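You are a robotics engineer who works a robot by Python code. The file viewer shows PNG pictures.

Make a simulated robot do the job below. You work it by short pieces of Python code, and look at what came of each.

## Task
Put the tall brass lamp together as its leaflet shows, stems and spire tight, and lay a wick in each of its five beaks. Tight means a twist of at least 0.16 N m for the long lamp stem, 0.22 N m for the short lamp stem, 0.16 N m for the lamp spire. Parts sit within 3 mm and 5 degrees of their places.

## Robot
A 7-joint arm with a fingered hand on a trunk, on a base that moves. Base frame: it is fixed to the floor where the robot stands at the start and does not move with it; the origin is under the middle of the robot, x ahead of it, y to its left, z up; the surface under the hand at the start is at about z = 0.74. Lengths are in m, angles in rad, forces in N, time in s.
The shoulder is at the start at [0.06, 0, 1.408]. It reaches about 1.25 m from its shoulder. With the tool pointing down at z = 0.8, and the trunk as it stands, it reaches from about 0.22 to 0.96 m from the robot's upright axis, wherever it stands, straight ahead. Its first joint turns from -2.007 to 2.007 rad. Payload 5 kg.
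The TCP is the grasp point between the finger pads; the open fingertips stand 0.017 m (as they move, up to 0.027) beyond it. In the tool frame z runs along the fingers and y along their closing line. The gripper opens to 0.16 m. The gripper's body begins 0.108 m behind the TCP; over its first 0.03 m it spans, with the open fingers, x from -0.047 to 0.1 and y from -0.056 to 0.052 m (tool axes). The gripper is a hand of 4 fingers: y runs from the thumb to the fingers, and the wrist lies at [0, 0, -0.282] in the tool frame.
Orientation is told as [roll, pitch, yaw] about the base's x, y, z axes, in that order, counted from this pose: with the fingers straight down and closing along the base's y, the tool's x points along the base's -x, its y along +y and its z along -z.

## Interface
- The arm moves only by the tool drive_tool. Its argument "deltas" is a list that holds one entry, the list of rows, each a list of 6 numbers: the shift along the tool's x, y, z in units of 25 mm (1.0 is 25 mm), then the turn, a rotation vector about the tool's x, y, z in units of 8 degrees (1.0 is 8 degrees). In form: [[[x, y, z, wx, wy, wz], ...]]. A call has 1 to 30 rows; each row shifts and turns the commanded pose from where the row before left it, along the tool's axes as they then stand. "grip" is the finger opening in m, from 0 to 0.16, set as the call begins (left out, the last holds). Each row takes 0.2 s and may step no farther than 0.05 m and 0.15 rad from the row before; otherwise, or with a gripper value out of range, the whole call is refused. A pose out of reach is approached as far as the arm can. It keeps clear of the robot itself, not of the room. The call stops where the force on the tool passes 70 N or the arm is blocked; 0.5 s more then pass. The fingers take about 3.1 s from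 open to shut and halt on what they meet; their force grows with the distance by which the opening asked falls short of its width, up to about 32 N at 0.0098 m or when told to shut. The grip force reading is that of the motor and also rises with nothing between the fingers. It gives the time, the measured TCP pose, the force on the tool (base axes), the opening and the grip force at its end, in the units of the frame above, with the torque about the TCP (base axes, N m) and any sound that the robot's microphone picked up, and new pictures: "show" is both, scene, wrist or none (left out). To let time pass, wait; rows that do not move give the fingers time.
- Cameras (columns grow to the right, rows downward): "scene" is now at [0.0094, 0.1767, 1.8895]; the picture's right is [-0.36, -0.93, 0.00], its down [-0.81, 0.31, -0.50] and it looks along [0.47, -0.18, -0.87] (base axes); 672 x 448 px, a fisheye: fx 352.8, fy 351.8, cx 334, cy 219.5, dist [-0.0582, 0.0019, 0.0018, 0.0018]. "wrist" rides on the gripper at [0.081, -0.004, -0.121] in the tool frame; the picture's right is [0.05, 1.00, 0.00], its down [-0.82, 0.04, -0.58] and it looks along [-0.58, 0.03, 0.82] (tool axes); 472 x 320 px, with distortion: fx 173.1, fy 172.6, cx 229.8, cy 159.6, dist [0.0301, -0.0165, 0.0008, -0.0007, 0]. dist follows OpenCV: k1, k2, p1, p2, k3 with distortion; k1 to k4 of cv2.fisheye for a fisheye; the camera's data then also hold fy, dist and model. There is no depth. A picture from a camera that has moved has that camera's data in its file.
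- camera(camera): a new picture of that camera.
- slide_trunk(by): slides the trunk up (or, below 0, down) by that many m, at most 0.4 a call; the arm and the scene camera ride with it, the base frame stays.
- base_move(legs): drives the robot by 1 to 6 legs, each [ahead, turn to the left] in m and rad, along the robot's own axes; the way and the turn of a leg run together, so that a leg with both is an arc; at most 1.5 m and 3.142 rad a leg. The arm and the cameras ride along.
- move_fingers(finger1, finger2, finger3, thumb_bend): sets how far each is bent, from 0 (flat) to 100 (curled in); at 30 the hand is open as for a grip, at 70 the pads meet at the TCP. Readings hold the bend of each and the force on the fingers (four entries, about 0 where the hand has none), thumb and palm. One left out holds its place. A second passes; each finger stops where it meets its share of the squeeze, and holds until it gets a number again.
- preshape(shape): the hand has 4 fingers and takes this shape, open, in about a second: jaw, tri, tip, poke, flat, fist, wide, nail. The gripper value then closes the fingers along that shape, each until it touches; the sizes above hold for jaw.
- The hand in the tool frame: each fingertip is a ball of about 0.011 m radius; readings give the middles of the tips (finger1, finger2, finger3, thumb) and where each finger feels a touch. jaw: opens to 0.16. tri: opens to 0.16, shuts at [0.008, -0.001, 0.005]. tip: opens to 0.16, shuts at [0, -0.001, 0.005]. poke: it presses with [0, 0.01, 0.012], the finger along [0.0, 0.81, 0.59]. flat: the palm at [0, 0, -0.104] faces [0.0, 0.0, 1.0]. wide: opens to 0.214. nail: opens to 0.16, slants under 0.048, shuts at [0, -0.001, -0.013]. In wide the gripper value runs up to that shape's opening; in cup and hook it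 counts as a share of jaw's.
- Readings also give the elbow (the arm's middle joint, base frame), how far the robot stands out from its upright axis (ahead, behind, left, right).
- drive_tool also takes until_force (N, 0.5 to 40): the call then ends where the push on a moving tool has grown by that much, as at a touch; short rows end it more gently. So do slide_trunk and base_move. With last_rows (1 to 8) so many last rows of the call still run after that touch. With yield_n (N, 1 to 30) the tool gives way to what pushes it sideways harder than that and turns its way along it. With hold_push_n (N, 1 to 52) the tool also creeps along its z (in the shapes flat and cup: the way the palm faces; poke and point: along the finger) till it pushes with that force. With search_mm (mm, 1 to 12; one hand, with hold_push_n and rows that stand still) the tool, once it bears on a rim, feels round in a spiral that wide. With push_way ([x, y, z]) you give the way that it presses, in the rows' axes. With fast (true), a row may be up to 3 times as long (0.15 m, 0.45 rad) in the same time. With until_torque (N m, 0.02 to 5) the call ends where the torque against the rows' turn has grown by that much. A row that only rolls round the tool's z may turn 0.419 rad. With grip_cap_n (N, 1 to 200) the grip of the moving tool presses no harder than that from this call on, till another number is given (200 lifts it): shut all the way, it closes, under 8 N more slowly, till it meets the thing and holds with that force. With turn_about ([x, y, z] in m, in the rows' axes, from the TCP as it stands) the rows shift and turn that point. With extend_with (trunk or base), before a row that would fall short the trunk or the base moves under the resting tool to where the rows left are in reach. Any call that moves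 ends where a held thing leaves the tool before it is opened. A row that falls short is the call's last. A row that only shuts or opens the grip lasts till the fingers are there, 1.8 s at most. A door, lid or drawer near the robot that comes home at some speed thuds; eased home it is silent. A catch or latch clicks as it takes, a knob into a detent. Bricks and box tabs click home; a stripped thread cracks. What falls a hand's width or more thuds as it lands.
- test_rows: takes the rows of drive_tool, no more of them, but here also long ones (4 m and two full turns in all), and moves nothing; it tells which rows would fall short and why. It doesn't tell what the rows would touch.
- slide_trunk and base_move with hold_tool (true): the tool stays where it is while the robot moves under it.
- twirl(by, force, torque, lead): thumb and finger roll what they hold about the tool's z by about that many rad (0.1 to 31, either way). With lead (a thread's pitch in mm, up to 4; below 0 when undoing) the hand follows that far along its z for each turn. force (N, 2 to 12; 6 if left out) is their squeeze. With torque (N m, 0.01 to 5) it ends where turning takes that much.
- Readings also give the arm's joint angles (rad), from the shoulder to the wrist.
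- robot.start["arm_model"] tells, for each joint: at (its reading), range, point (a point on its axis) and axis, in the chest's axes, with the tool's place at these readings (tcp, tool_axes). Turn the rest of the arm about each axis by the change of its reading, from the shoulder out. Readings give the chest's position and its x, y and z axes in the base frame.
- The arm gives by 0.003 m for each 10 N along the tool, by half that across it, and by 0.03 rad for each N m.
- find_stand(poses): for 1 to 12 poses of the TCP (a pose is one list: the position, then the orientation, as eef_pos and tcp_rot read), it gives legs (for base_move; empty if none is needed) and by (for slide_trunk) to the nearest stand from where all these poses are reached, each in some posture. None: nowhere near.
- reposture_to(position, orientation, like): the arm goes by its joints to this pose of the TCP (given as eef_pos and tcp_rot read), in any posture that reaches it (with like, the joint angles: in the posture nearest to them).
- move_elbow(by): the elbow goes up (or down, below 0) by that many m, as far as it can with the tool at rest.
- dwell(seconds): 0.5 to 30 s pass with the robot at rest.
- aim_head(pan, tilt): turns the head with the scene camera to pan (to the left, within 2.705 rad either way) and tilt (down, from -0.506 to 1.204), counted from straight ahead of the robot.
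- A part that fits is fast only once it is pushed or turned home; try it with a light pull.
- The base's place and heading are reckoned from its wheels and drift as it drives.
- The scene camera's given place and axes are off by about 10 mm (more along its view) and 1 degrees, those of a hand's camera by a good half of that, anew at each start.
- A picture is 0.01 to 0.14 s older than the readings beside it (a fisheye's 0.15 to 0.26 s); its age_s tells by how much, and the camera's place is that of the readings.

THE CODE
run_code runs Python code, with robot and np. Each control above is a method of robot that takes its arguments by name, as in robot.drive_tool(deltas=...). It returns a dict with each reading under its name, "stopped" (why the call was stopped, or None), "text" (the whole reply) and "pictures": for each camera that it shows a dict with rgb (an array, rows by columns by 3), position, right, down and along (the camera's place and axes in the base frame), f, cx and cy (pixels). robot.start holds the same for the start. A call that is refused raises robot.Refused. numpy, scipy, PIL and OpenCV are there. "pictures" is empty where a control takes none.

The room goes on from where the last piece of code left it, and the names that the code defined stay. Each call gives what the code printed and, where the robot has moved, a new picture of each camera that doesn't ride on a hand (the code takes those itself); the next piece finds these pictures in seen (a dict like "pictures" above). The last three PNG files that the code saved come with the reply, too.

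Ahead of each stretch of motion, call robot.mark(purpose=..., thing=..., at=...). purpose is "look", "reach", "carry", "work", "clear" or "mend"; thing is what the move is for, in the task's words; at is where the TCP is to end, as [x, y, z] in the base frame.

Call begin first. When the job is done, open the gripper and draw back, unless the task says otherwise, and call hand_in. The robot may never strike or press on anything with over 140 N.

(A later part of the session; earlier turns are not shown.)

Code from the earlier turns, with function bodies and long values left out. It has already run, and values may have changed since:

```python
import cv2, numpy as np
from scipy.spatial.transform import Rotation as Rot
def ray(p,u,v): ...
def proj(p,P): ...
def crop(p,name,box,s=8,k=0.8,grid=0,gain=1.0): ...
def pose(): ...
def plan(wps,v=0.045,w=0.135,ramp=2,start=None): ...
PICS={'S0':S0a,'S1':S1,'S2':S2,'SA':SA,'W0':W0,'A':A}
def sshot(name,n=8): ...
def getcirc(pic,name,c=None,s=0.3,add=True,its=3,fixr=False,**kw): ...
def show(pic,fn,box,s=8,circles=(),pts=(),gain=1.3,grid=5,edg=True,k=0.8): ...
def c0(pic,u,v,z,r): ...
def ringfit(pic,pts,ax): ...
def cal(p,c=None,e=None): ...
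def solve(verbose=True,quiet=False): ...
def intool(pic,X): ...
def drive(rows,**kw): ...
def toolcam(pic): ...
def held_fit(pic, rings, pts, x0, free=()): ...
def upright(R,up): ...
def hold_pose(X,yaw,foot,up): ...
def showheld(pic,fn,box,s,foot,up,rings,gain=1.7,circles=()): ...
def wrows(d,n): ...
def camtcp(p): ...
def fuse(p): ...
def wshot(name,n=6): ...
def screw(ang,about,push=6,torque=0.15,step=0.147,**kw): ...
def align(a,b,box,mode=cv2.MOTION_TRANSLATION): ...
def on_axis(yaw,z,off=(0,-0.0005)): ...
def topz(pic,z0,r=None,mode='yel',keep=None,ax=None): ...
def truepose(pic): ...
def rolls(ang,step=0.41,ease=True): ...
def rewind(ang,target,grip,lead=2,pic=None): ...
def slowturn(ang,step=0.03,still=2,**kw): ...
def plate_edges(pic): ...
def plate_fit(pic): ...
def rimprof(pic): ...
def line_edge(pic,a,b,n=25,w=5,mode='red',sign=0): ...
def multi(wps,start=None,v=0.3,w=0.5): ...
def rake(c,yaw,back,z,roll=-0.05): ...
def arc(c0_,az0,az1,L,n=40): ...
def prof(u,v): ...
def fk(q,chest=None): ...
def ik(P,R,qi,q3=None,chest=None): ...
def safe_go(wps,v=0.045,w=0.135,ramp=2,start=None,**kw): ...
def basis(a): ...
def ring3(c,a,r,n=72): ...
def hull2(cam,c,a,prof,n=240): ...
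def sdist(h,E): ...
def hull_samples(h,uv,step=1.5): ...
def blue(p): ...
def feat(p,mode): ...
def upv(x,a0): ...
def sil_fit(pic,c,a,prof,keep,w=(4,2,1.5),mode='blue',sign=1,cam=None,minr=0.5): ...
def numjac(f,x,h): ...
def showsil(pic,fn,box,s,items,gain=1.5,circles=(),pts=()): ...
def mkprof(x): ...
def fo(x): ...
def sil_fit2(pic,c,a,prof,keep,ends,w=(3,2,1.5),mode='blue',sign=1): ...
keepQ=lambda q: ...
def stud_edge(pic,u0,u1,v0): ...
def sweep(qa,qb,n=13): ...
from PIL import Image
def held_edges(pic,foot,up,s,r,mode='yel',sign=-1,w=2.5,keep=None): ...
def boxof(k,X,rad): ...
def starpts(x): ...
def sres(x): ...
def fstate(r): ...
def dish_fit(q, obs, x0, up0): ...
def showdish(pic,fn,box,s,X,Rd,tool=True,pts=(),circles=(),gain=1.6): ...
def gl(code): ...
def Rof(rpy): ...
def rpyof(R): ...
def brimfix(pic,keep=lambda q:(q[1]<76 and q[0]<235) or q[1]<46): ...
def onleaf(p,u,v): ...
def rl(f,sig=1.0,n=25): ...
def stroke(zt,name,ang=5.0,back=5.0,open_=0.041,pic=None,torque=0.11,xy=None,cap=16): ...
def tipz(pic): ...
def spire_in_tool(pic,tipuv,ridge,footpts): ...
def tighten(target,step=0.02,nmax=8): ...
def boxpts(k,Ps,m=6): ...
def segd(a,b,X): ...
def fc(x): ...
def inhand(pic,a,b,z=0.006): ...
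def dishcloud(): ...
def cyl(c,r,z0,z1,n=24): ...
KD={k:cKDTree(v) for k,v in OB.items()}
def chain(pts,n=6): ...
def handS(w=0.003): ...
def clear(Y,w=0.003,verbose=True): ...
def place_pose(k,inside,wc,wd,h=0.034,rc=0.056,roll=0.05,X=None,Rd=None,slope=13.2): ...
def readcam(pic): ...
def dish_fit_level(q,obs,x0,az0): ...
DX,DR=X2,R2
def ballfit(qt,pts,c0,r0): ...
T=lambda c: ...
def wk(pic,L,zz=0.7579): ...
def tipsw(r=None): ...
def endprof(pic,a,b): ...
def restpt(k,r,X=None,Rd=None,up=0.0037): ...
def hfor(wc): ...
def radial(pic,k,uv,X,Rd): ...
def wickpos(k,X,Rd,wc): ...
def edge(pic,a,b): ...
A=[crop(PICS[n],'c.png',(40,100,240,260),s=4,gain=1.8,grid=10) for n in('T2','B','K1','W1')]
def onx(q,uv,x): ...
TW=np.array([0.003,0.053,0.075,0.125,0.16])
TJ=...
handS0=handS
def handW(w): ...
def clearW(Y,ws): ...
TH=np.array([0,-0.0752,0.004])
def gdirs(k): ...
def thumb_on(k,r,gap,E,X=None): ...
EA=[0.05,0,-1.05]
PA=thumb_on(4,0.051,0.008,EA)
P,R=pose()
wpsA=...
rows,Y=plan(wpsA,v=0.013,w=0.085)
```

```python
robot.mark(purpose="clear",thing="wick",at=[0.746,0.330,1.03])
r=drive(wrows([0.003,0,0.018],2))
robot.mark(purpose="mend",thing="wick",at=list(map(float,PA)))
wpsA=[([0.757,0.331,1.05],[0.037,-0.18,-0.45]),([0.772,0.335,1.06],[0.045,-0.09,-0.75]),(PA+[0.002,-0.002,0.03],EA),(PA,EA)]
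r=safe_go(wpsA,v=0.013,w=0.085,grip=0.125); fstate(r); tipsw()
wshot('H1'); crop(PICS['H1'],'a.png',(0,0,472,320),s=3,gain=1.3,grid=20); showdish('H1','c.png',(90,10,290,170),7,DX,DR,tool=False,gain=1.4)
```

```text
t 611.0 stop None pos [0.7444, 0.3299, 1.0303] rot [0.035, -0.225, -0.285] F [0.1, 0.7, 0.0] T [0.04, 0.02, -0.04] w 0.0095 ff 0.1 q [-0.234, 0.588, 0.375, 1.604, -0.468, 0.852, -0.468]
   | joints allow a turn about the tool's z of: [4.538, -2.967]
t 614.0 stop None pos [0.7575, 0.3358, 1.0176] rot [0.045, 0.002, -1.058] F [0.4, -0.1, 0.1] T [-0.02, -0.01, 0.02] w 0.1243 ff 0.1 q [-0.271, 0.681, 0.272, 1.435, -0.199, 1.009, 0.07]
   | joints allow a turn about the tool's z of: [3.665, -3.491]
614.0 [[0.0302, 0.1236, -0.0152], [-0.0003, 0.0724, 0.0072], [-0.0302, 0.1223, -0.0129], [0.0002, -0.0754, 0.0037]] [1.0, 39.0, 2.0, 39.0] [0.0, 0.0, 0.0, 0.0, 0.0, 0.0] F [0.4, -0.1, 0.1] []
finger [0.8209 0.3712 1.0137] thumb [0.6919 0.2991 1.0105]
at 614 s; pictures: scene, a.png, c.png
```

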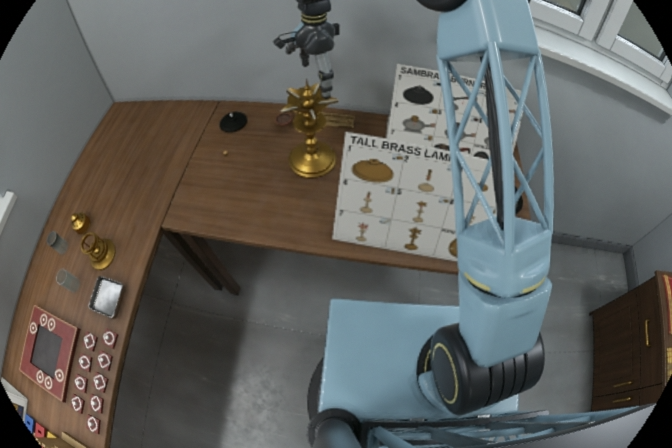

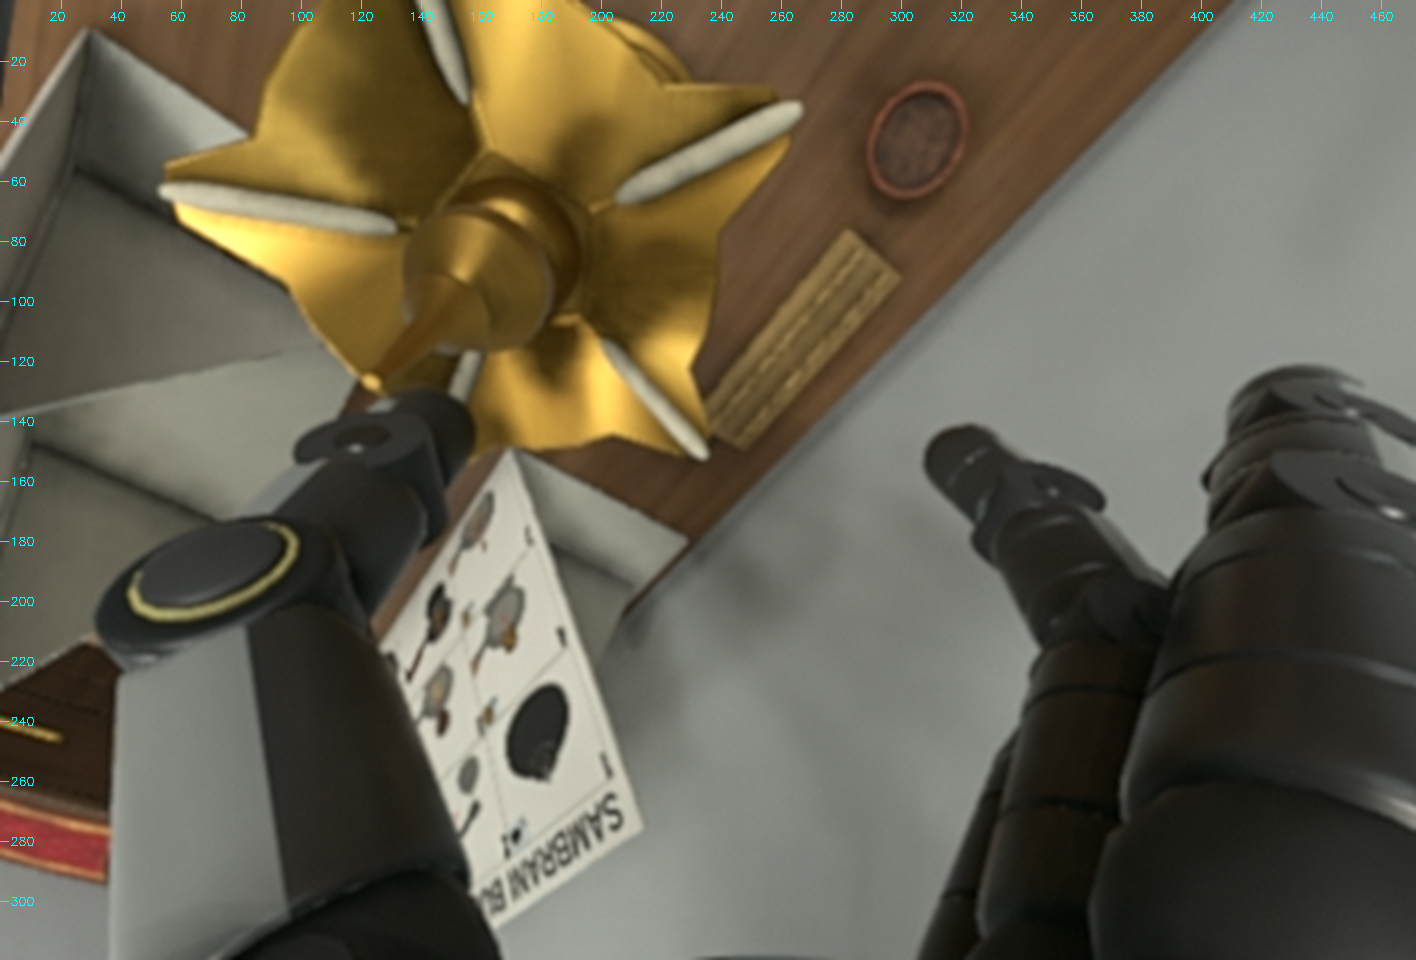

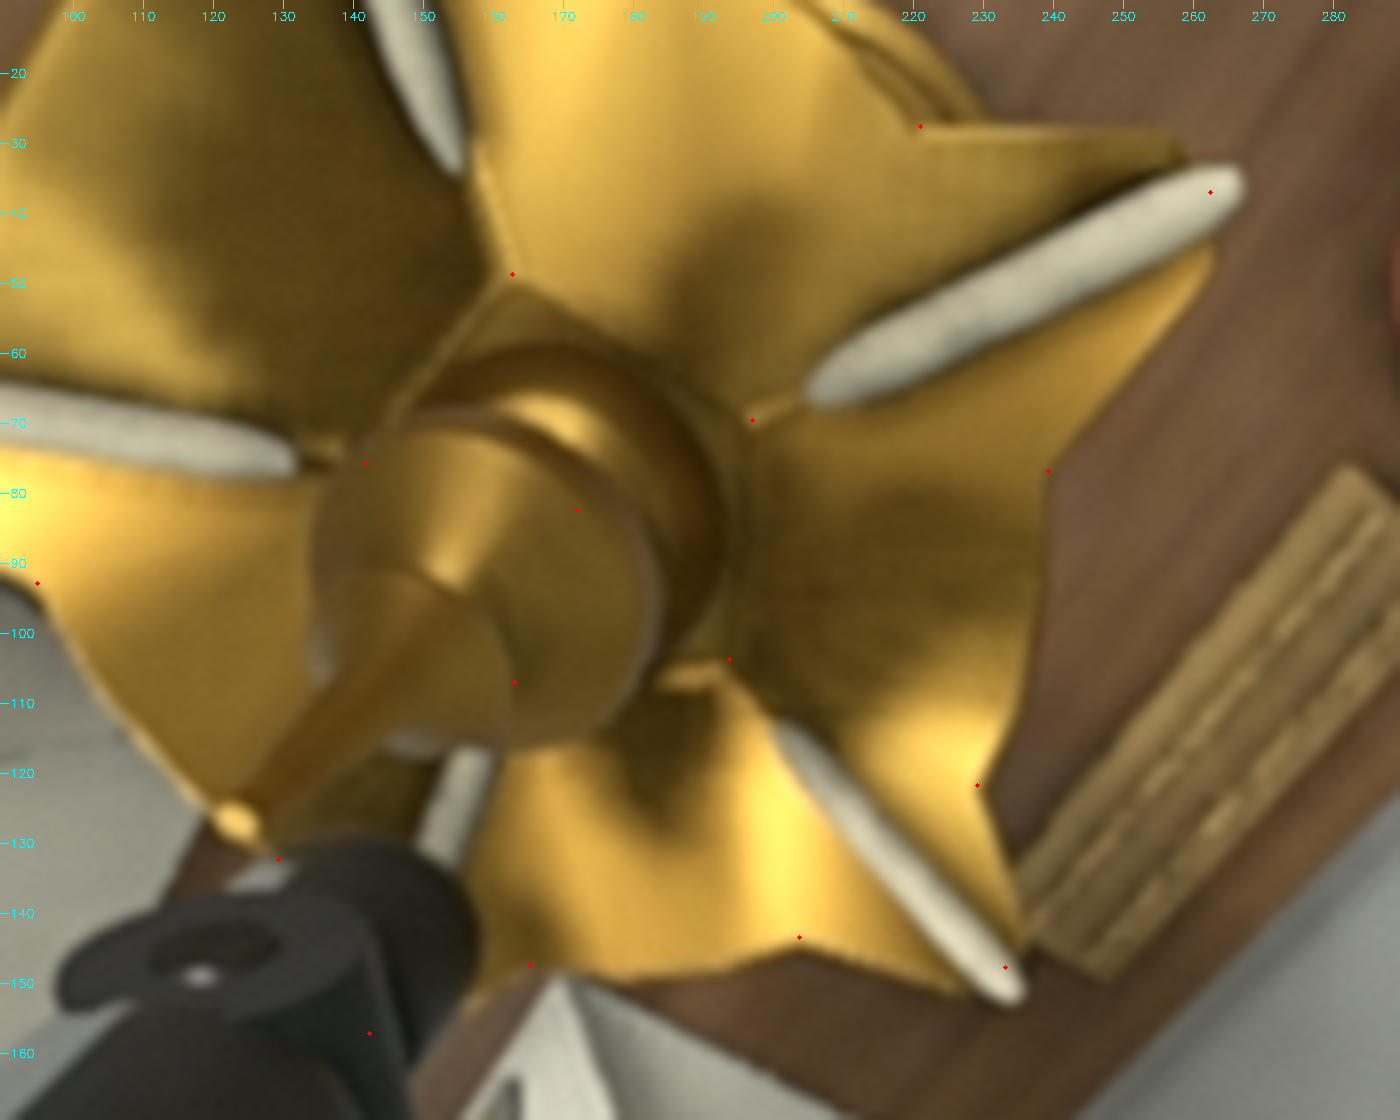

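```python
crop(PICS['H1'],'a.png',(40,30,150,110),s=10,gain=1.3,grid=5)
XH,RH=dish_fit_level(readcam('H1'),{'f':[(162.7,49.7),(196.7,70.3),(193.7,104.7)],'n':[(221,28.3),(239.3,77),(229.3,122),(203.7,144.5),(94.7,93.3),(165.5,148.5)]},DX,np.radians(-15.2))
radial('H1',0,[(200.5,112.7),(235.6,152.6)],XH,RH); radial('H1',1,[(204.7,66.5),(267,34.5)],XH,RH); radial('H1',2,[(155,34.5)],XH,RH); radial('H1',3,[(132,75.5),(52.5,63)],XH,RH)
print(proj(readcam('H1'),[restpt(4,r,XH,RH) for r in(0.026,0.029,0.032,0.035)]).round(1))
v=wickpos(4,XH,RH,TH)
sshot('SH1'); crop(PICS['SH1'],'b.png',(290,75,353,125),s=16,gain=1.3,grid=5);
```

```text
level fit [0.6907 0.3447 0.9719] -15.1 rms 0.26
beak 0 r 0.0321 off px 0.7
beak 0 r 0.08 off px 0.1
beak 1 r 0.0315 off px 0.3
beak 1 r 0.0796 off px 1.3
beak 2 r 0.033 off px 0.9
beak 3 r 0.0293 off px 0.6
beak 3 r 0.0766 off px 0.7
[[160.9 111.4]
 [159.6 114.5]
 [158.3 117.6]
 [157.1 120.6]]
wick r,side,h [ 0.0457 -0.0008  0.0383]
at 614 s; pictures: a.png, b.png
```

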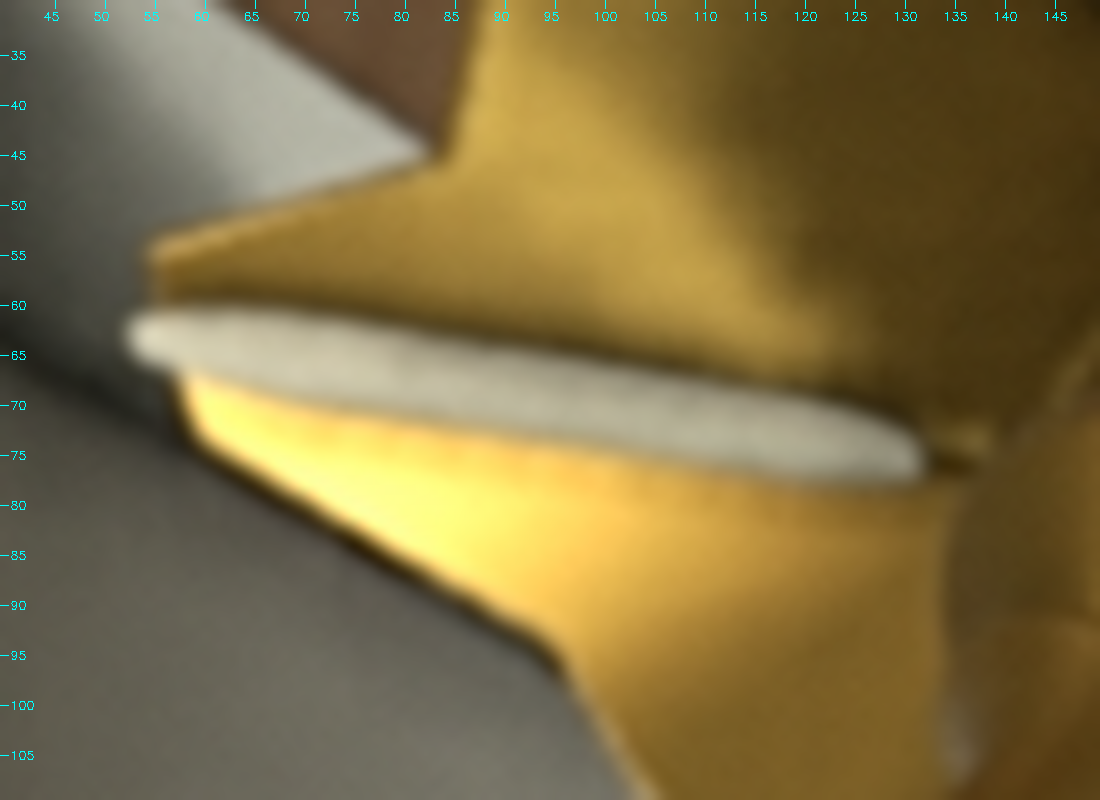

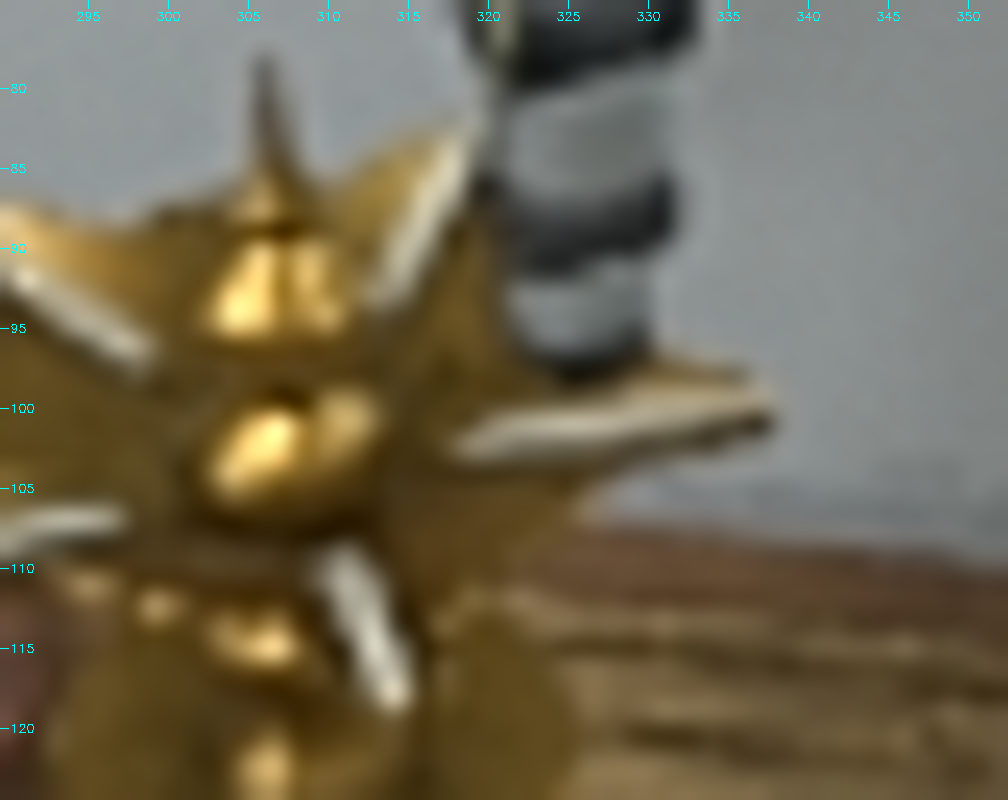

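```python
Rk=DR@Rot.from_euler('z',4*72,degrees=True).as_matrix()
rows=wrows(Rk@np.array([0,0.0008,-0.006]),2)+wrows([0,0,-0.005],5)
r=drive(rows,until_force=1.2); fstate(r); wickpos(4,XH,RH,np.array(r['fingertips'][3]))
wshot('H2'); crop(PICS['H2'],'c.png',(110,95,200,170),s=12,gain=1.5,grid=5);
```

```text
t 616.1 stop stopped in row 7: the force on the tool changed by as much as was asked; the commanded pose now lies on the row's line, as far along as the tool got pos [0.7595, 0.3343, 1.0059] rot [0.045, 0.0, -1.055] F [-0.6, -0.2, 0.7] T [-0.03, 0.07, 0.0] w 0.1244 ff 0.0 q [-0.272, 0.691, 0.271, 1.438, -0.201, 0.995, 0.07]
   | touch: [-, -, -, [-0.0021, -0.0775, 0.0161]]
   | joints allow a turn about the tool's z of: [3.665, -3.491]
   | stopped in row 7: the force on the tool changed by as much as was asked; the commanded pose now lies on the row's line, as far along as the tool got
616.1 [[0.0302, 0.1236, -0.0152], [-0.0003, 0.0724, 0.0072], [-0.0302, 0.1223, -0.0129], [0.0002, -0.0754, 0.0037]] [1.0, 39.0, 2.0, 39.0] [0.0, 0.0, 0.0, 0.1, 0.8, 0.0] F [-0.6, -0.2, 0.7] ['touch: [-, -, -, [-0.0021, -0.0775, 0.0161]]']
wick r,side,h [0.0474 0.0009 0.0269]
at 616 s; pictures: scene, c.png
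```

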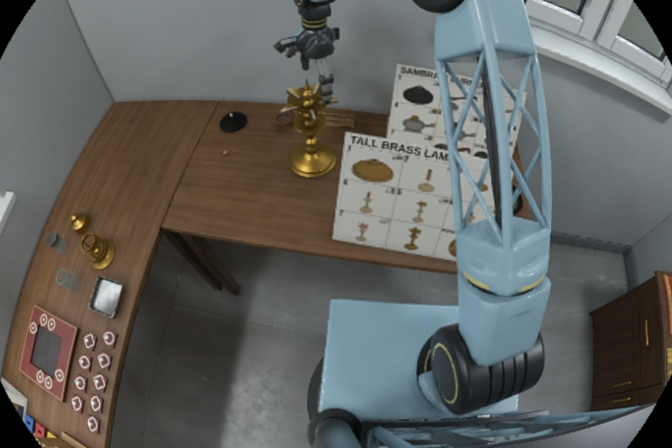

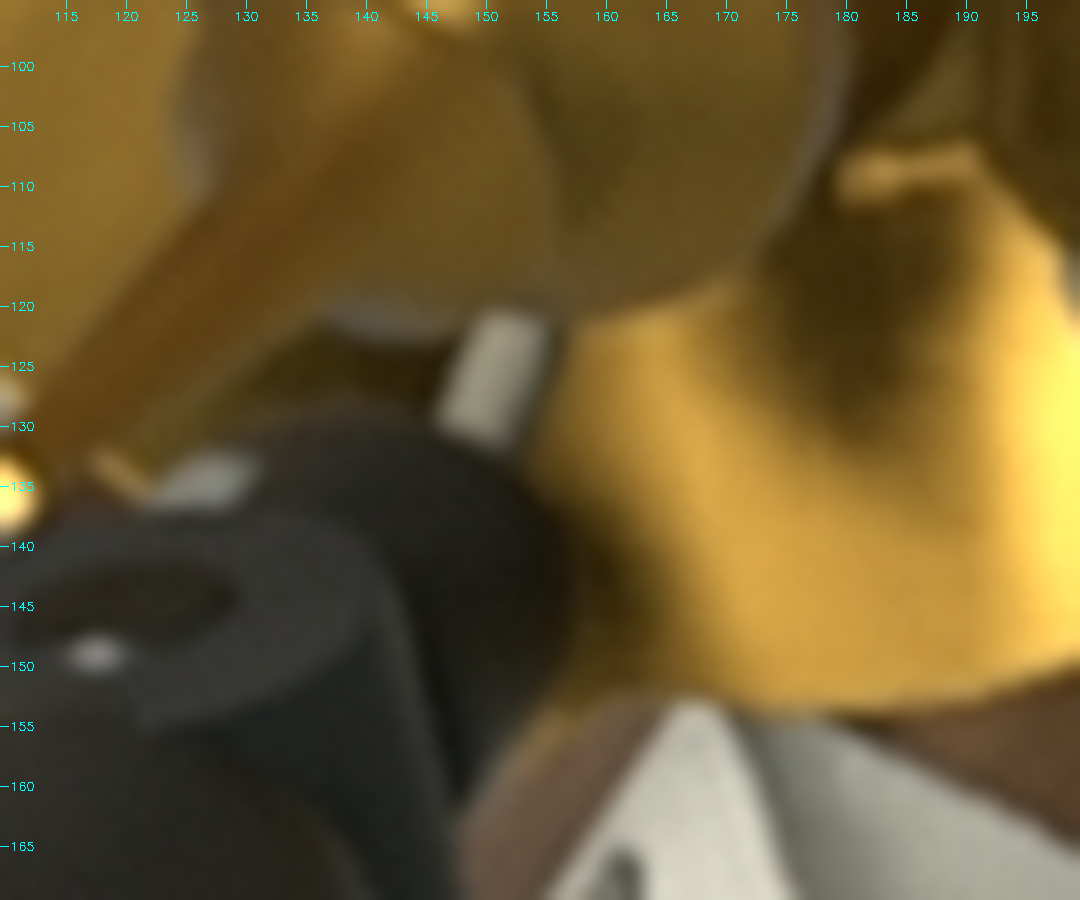

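```python
t,n=gdirs(4)
robot.mark(purpose="mend",thing="wick",at=list(map(float,pose()[0]+t*0.006)))
r=drive(wrows(t*0.006-n*0.0002,5)); fstate(r); wickpos(4,XH,RH,np.array(r['fingertips'][3]))
wshot('H3'); crop(PICS['H3'],'c.png',(110,90,200,165),s=12,gain=1.5,grid=5)
sshot('SH3'); A=[crop(PICS[n],'b.png',(305,88,345,112),s=22,gain=1.3,grid=5) for n in('SB1','SH1','SH3')]; Image.fromarray(np.vstack(A)).save('b.png')
print([edge(n,(314,103),(324,101.7)) for n in('SB1','SH1','SH3')])
```

```text
t 618.2 stop None pos [0.7586, 0.3282, 1.007] rot [0.041, 0.0, -1.058] F [-0.9, 0.4, 1.0] T [-0.01, 0.06, -0.06] w 0.1254 ff 0.0 q [-0.264, 0.686, 0.269, 1.447, -0.199, 0.993, 0.065]
   | touch: [-, -, -, [-0.0025, -0.0771, 0.0151]]
   | joints allow a turn about the tool's z of: [3.665, -3.491]
618.2 [[0.0302, 0.1236, -0.0152], [-0.0003, 0.0724, 0.0072], [-0.0302, 0.1223, -0.0129], [0.0002, -0.0754, 0.0037]] [1.0, 39.0, 2.0, 39.0] [0.1, 0.0, 0.0, 0.0, 1.3, 0.0] F [-0.9, 0.4, 1.0] ['touch: [-, -, -, [-0.0025, -0.0771, 0.0151]]']
wick r,side,h [ 0.0533 -0.0004  0.0283]
[5.76, 4.7, 5.59]
at 618 s; pictures: scene, c.png, b.png
```

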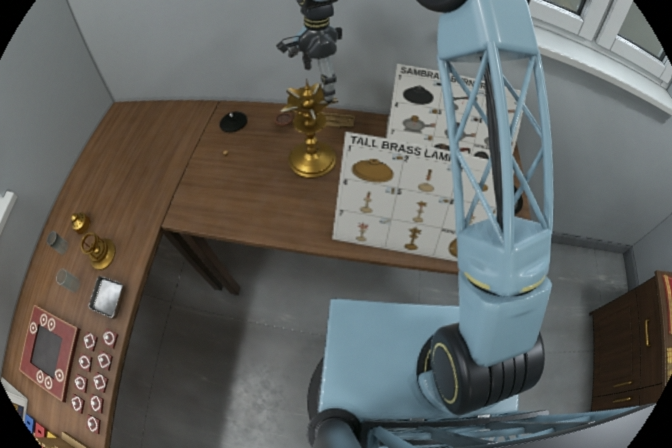

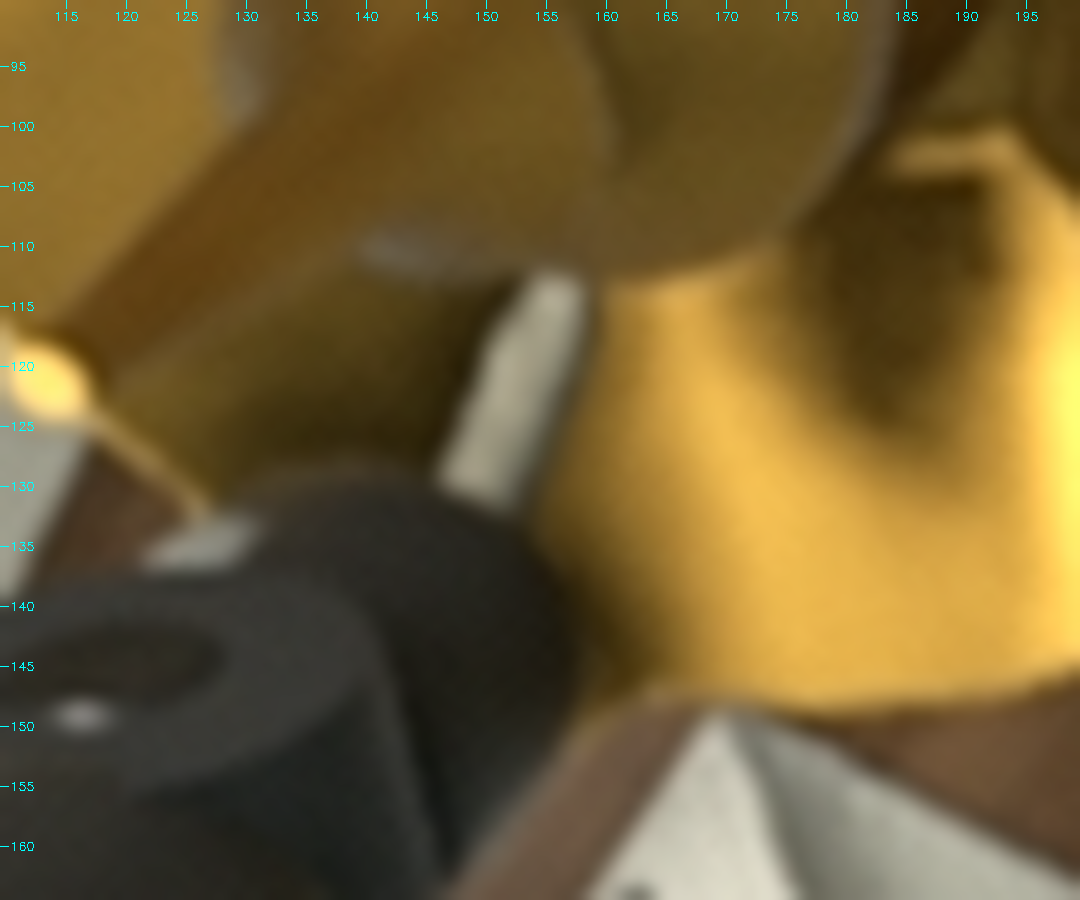

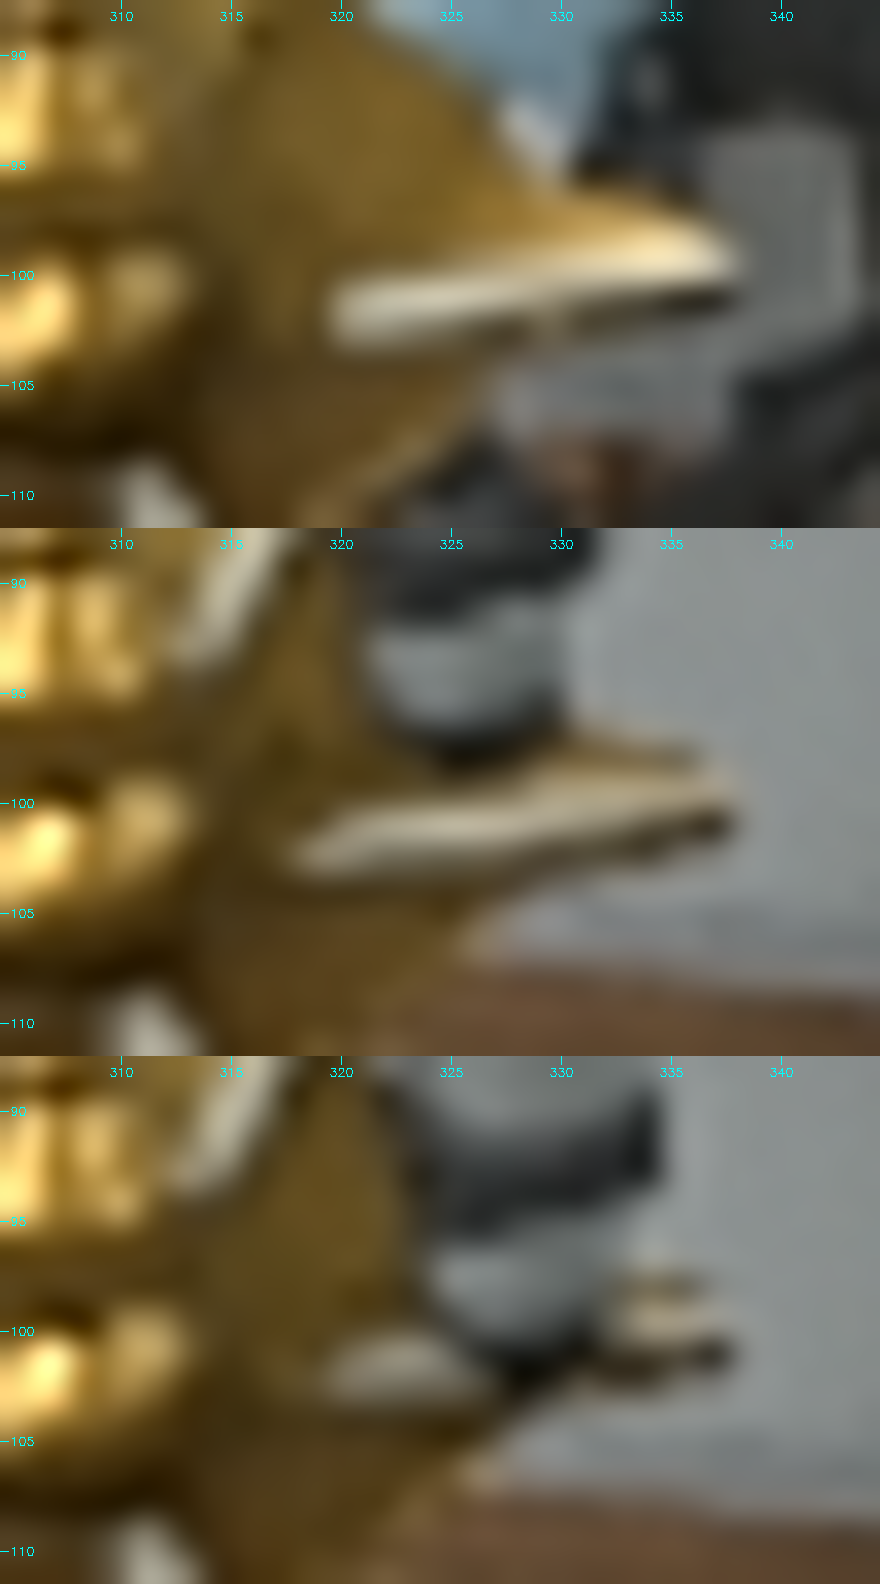

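```python
radial('H3',4,[(156.3,111.5)],XH,RH)
r=drive(wrows(t*0.0035,3)); fstate(r); wickpos(4,XH,RH,np.array(r['fingertips'][3]))
wshot('H4'); showdish('H4','c.png',(110,40,260,165),9,XH,RH,tool=False,gain=1.4)
print(proj(readcam('H4'),[restpt(4,r,XH,RH) for r in(0.029,0.032,0.035)]).round(1))
```

```text
beak 4 r 0.0301 off px 0.3
t 619.1 stop None pos [0.7589, 0.326, 1.0083] rot [0.043, 0.0, -1.058] F [-0.3, 1.1, 1.6] T [-0.04, 0.13, -0.16] w 0.1255 ff 0.2 q [-0.26, 0.682, 0.271, 1.45, -0.197, 0.991, 0.059]
   | touch: [-, -, -, [-0.0028, -0.0779, 0.0157]]
   | joints allow a turn about the tool's z of: [3.665, -3.491]
619.1 [[0.0302, 0.1236, -0.0152], [-0.0003, 0.0724, 0.0072], [-0.0302, 0.1223, -0.0129], [0.0002, -0.0754, 0.0037]] [1.0, 39.0, 2.0, 39.0] [0.1, 0.0, 0.1, 0.0, 2.3, 0.0] F [-0.3, 1.1, 1.6] ['touch: [-, -, -, [-0.0028, -0.0779, 0.0157]]']
wick r,side,h [ 0.0555 -0.0002  0.0295]
[[159.  107.6]
 [157.7 111. ]
 [156.3 114.4]]
at 619 s; pictures: scene, c.png
```

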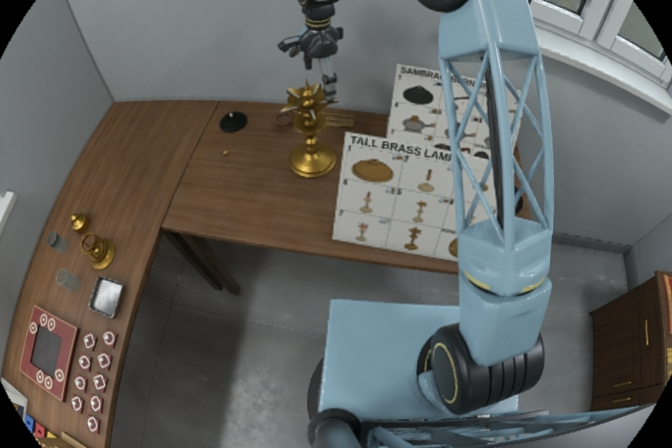

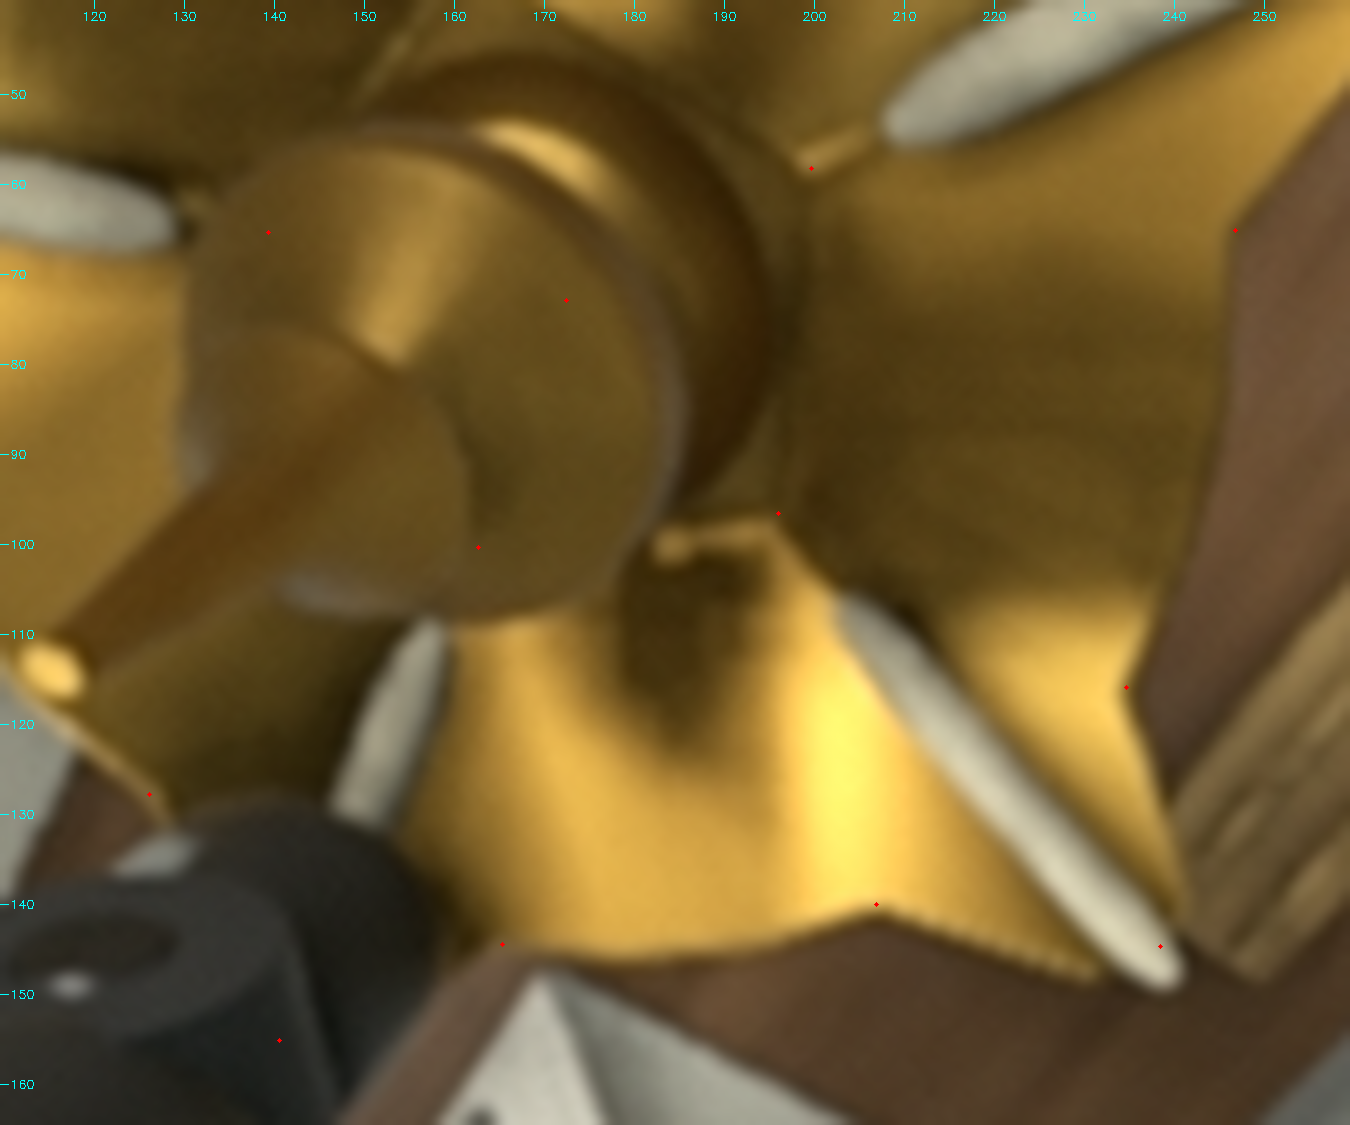

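```python
r=drive(wrows(t*0.003+n*0.0007,4)); fstate(r); wickpos(4,XH,RH,np.array(r['fingertips'][3]))
wshot('H5'); showdish('H5','c.png',(110,40,260,165),9,XH,RH,tool=False,gain=1.4)
print(proj(readcam('H5'),[restpt(4,r,XH,RH) for r in(0.029,0.032,0.035)]).round(1))
```

```text
t 620.5 stop None pos [0.76, 0.3222, 1.0091] rot [0.045, 0.0, -1.056] F [-0.4, 0.8, -0.7] T [0.01, -0.01, -0.01] w 0.1255 ff 0.0 q [-0.255, 0.677, 0.271, 1.456, -0.197, 0.991, 0.056]
   | joints allow a turn about the tool's z of: [3.665, -3.491]
620.5 [[0.0302, 0.1236, -0.0152], [-0.0003, 0.0724, 0.0072], [-0.0302, 0.1223, -0.0129], [0.0, -0.0764, 0.0037]] [1.0, 39.0, 2.0, 39.0] [0.0, 0.0, 0.0, 0.0, 0.1, 0.0] F [-0.4, 0.8, -0.7] []
wick r,side,h [ 0.0601 -0.      0.0301]
[[160.6 103. ]
 [159.2 106.4]
 [157.9 109.8]]
at 621 s; pictures: scene, c.png
```

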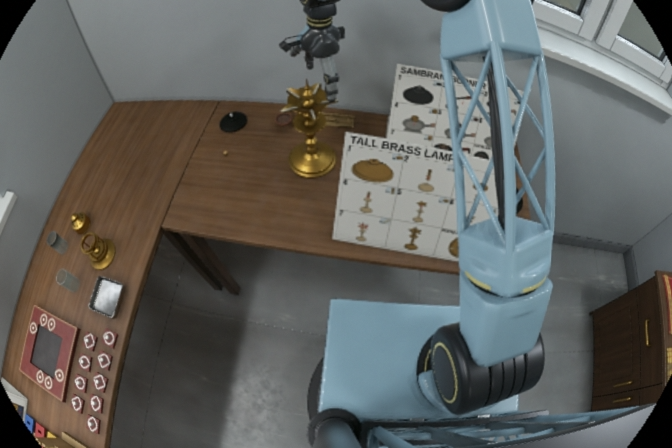

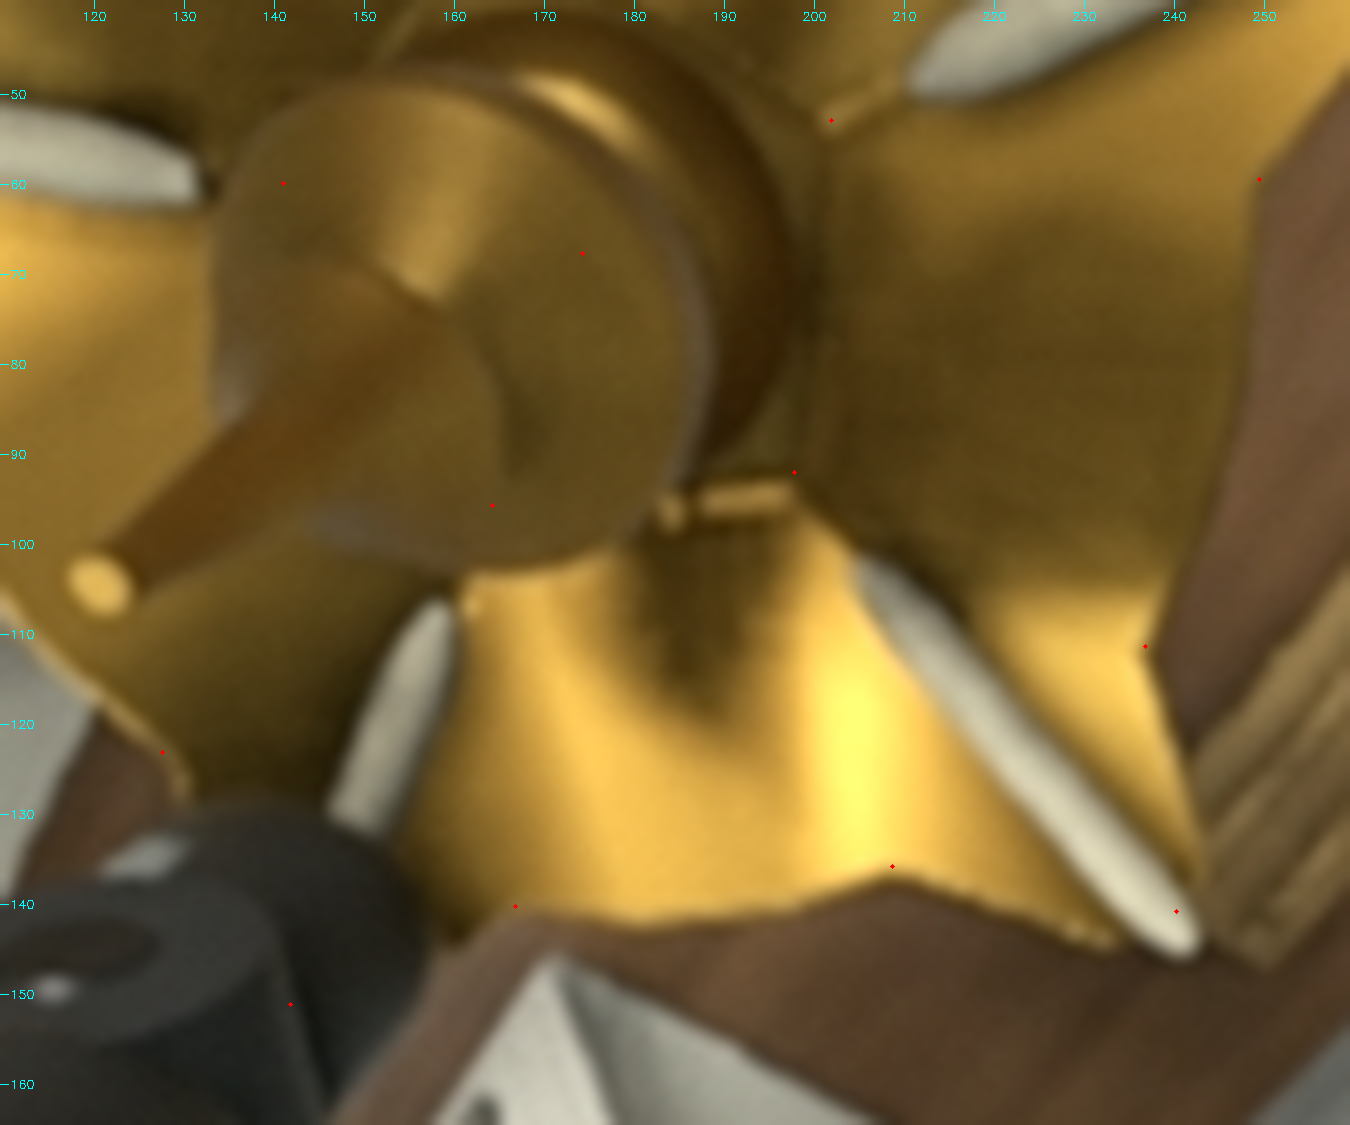

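```python
EB=[0.05,0,-0.12]; PB=thumb_on(3,0.050,0.004,EB,X=np.array([0.6906,0.3450,0.9715])); print(PB)
def tw(c,E): return (np.array(c)-Rof(E)@TH,E)
P,R=pose(); th=P+R@TH
wpsB=[tw(th+[-0.003,-0.002,0.022],[0.05,0,-0.98]),tw([0.66,0.297,1.04],[0.05,0,-0.55]),(PB+[-0.002,-0.002,0.022],[0.05,0,-0.15]),(PB,EB)]
rows,Y=plan(wpsB,v=0.016,w=0.11); print(len(rows))
b=clearW(Y[2:-2],lambda i:(0.125,))
if min(v[0] for v in b.values())>0.009:
    robot.mark(purpose="mend",thing="wick",at=list(map(float,PB)))
    r=safe_go(wpsB,v=0.016,w=0.11); fstate(r); tipsw()
    wshot('I1'); crop(PICS['I1'],'a.png',(0,0,472,320),s=3,gain=1.3,grid=20); showdish('I1','c.png',(90,90,270,240),7,DX,DR,tool=False,gain=1.4)
```

```text
[0.6562 0.4029 1.0126]
13
{'dish': (0.0151, 0, 0.125, [0.0, -0.075, 0.004]), 'spire': (0.0202, 8, 0.125, [0.0, -0.075, -0.001]), 'plate': (0.0494, 8, 0.125, [0.0, -0.075, 0.004]), 'wall': (0.0599, 0, 0.125, [-0.03, 0.125, -0.014]), 'wicks': (0.0143, 0, 0.125, [0.0, -0.075, 0.004])}
t 623.7 stop None pos [0.6561, 0.4041, 1.0128] rot [0.055, -0.004, -0.124] F [-0.3, 0.9, 0.0] T [0.0, -0.01, -0.02] w 0.1259 ff 0.0 q [-0.225, 0.623, 0.51, 1.613, -0.312, 0.949, -0.623]
   | joints allow a turn about the tool's z of: [4.538, -2.793]
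623.7 [[0.0302, 0.1236, -0.0152], [-0.0003, 0.0724, 0.0072], [-0.0302, 0.1223, -0.0129], [-0.0002, -0.0748, 0.0047]] [1.0, 39.0, 2.0, 39.0] [0.0, 0.0, 0.0, 0.0, 0.0, 0.0] F [-0.3, 0.9, 0.0] []
finger [0.6654 0.4762 1.0096] thumb [0.6471 0.3302 1.004 ]
at 624 s; pictures: scene, a.png, c.png
```

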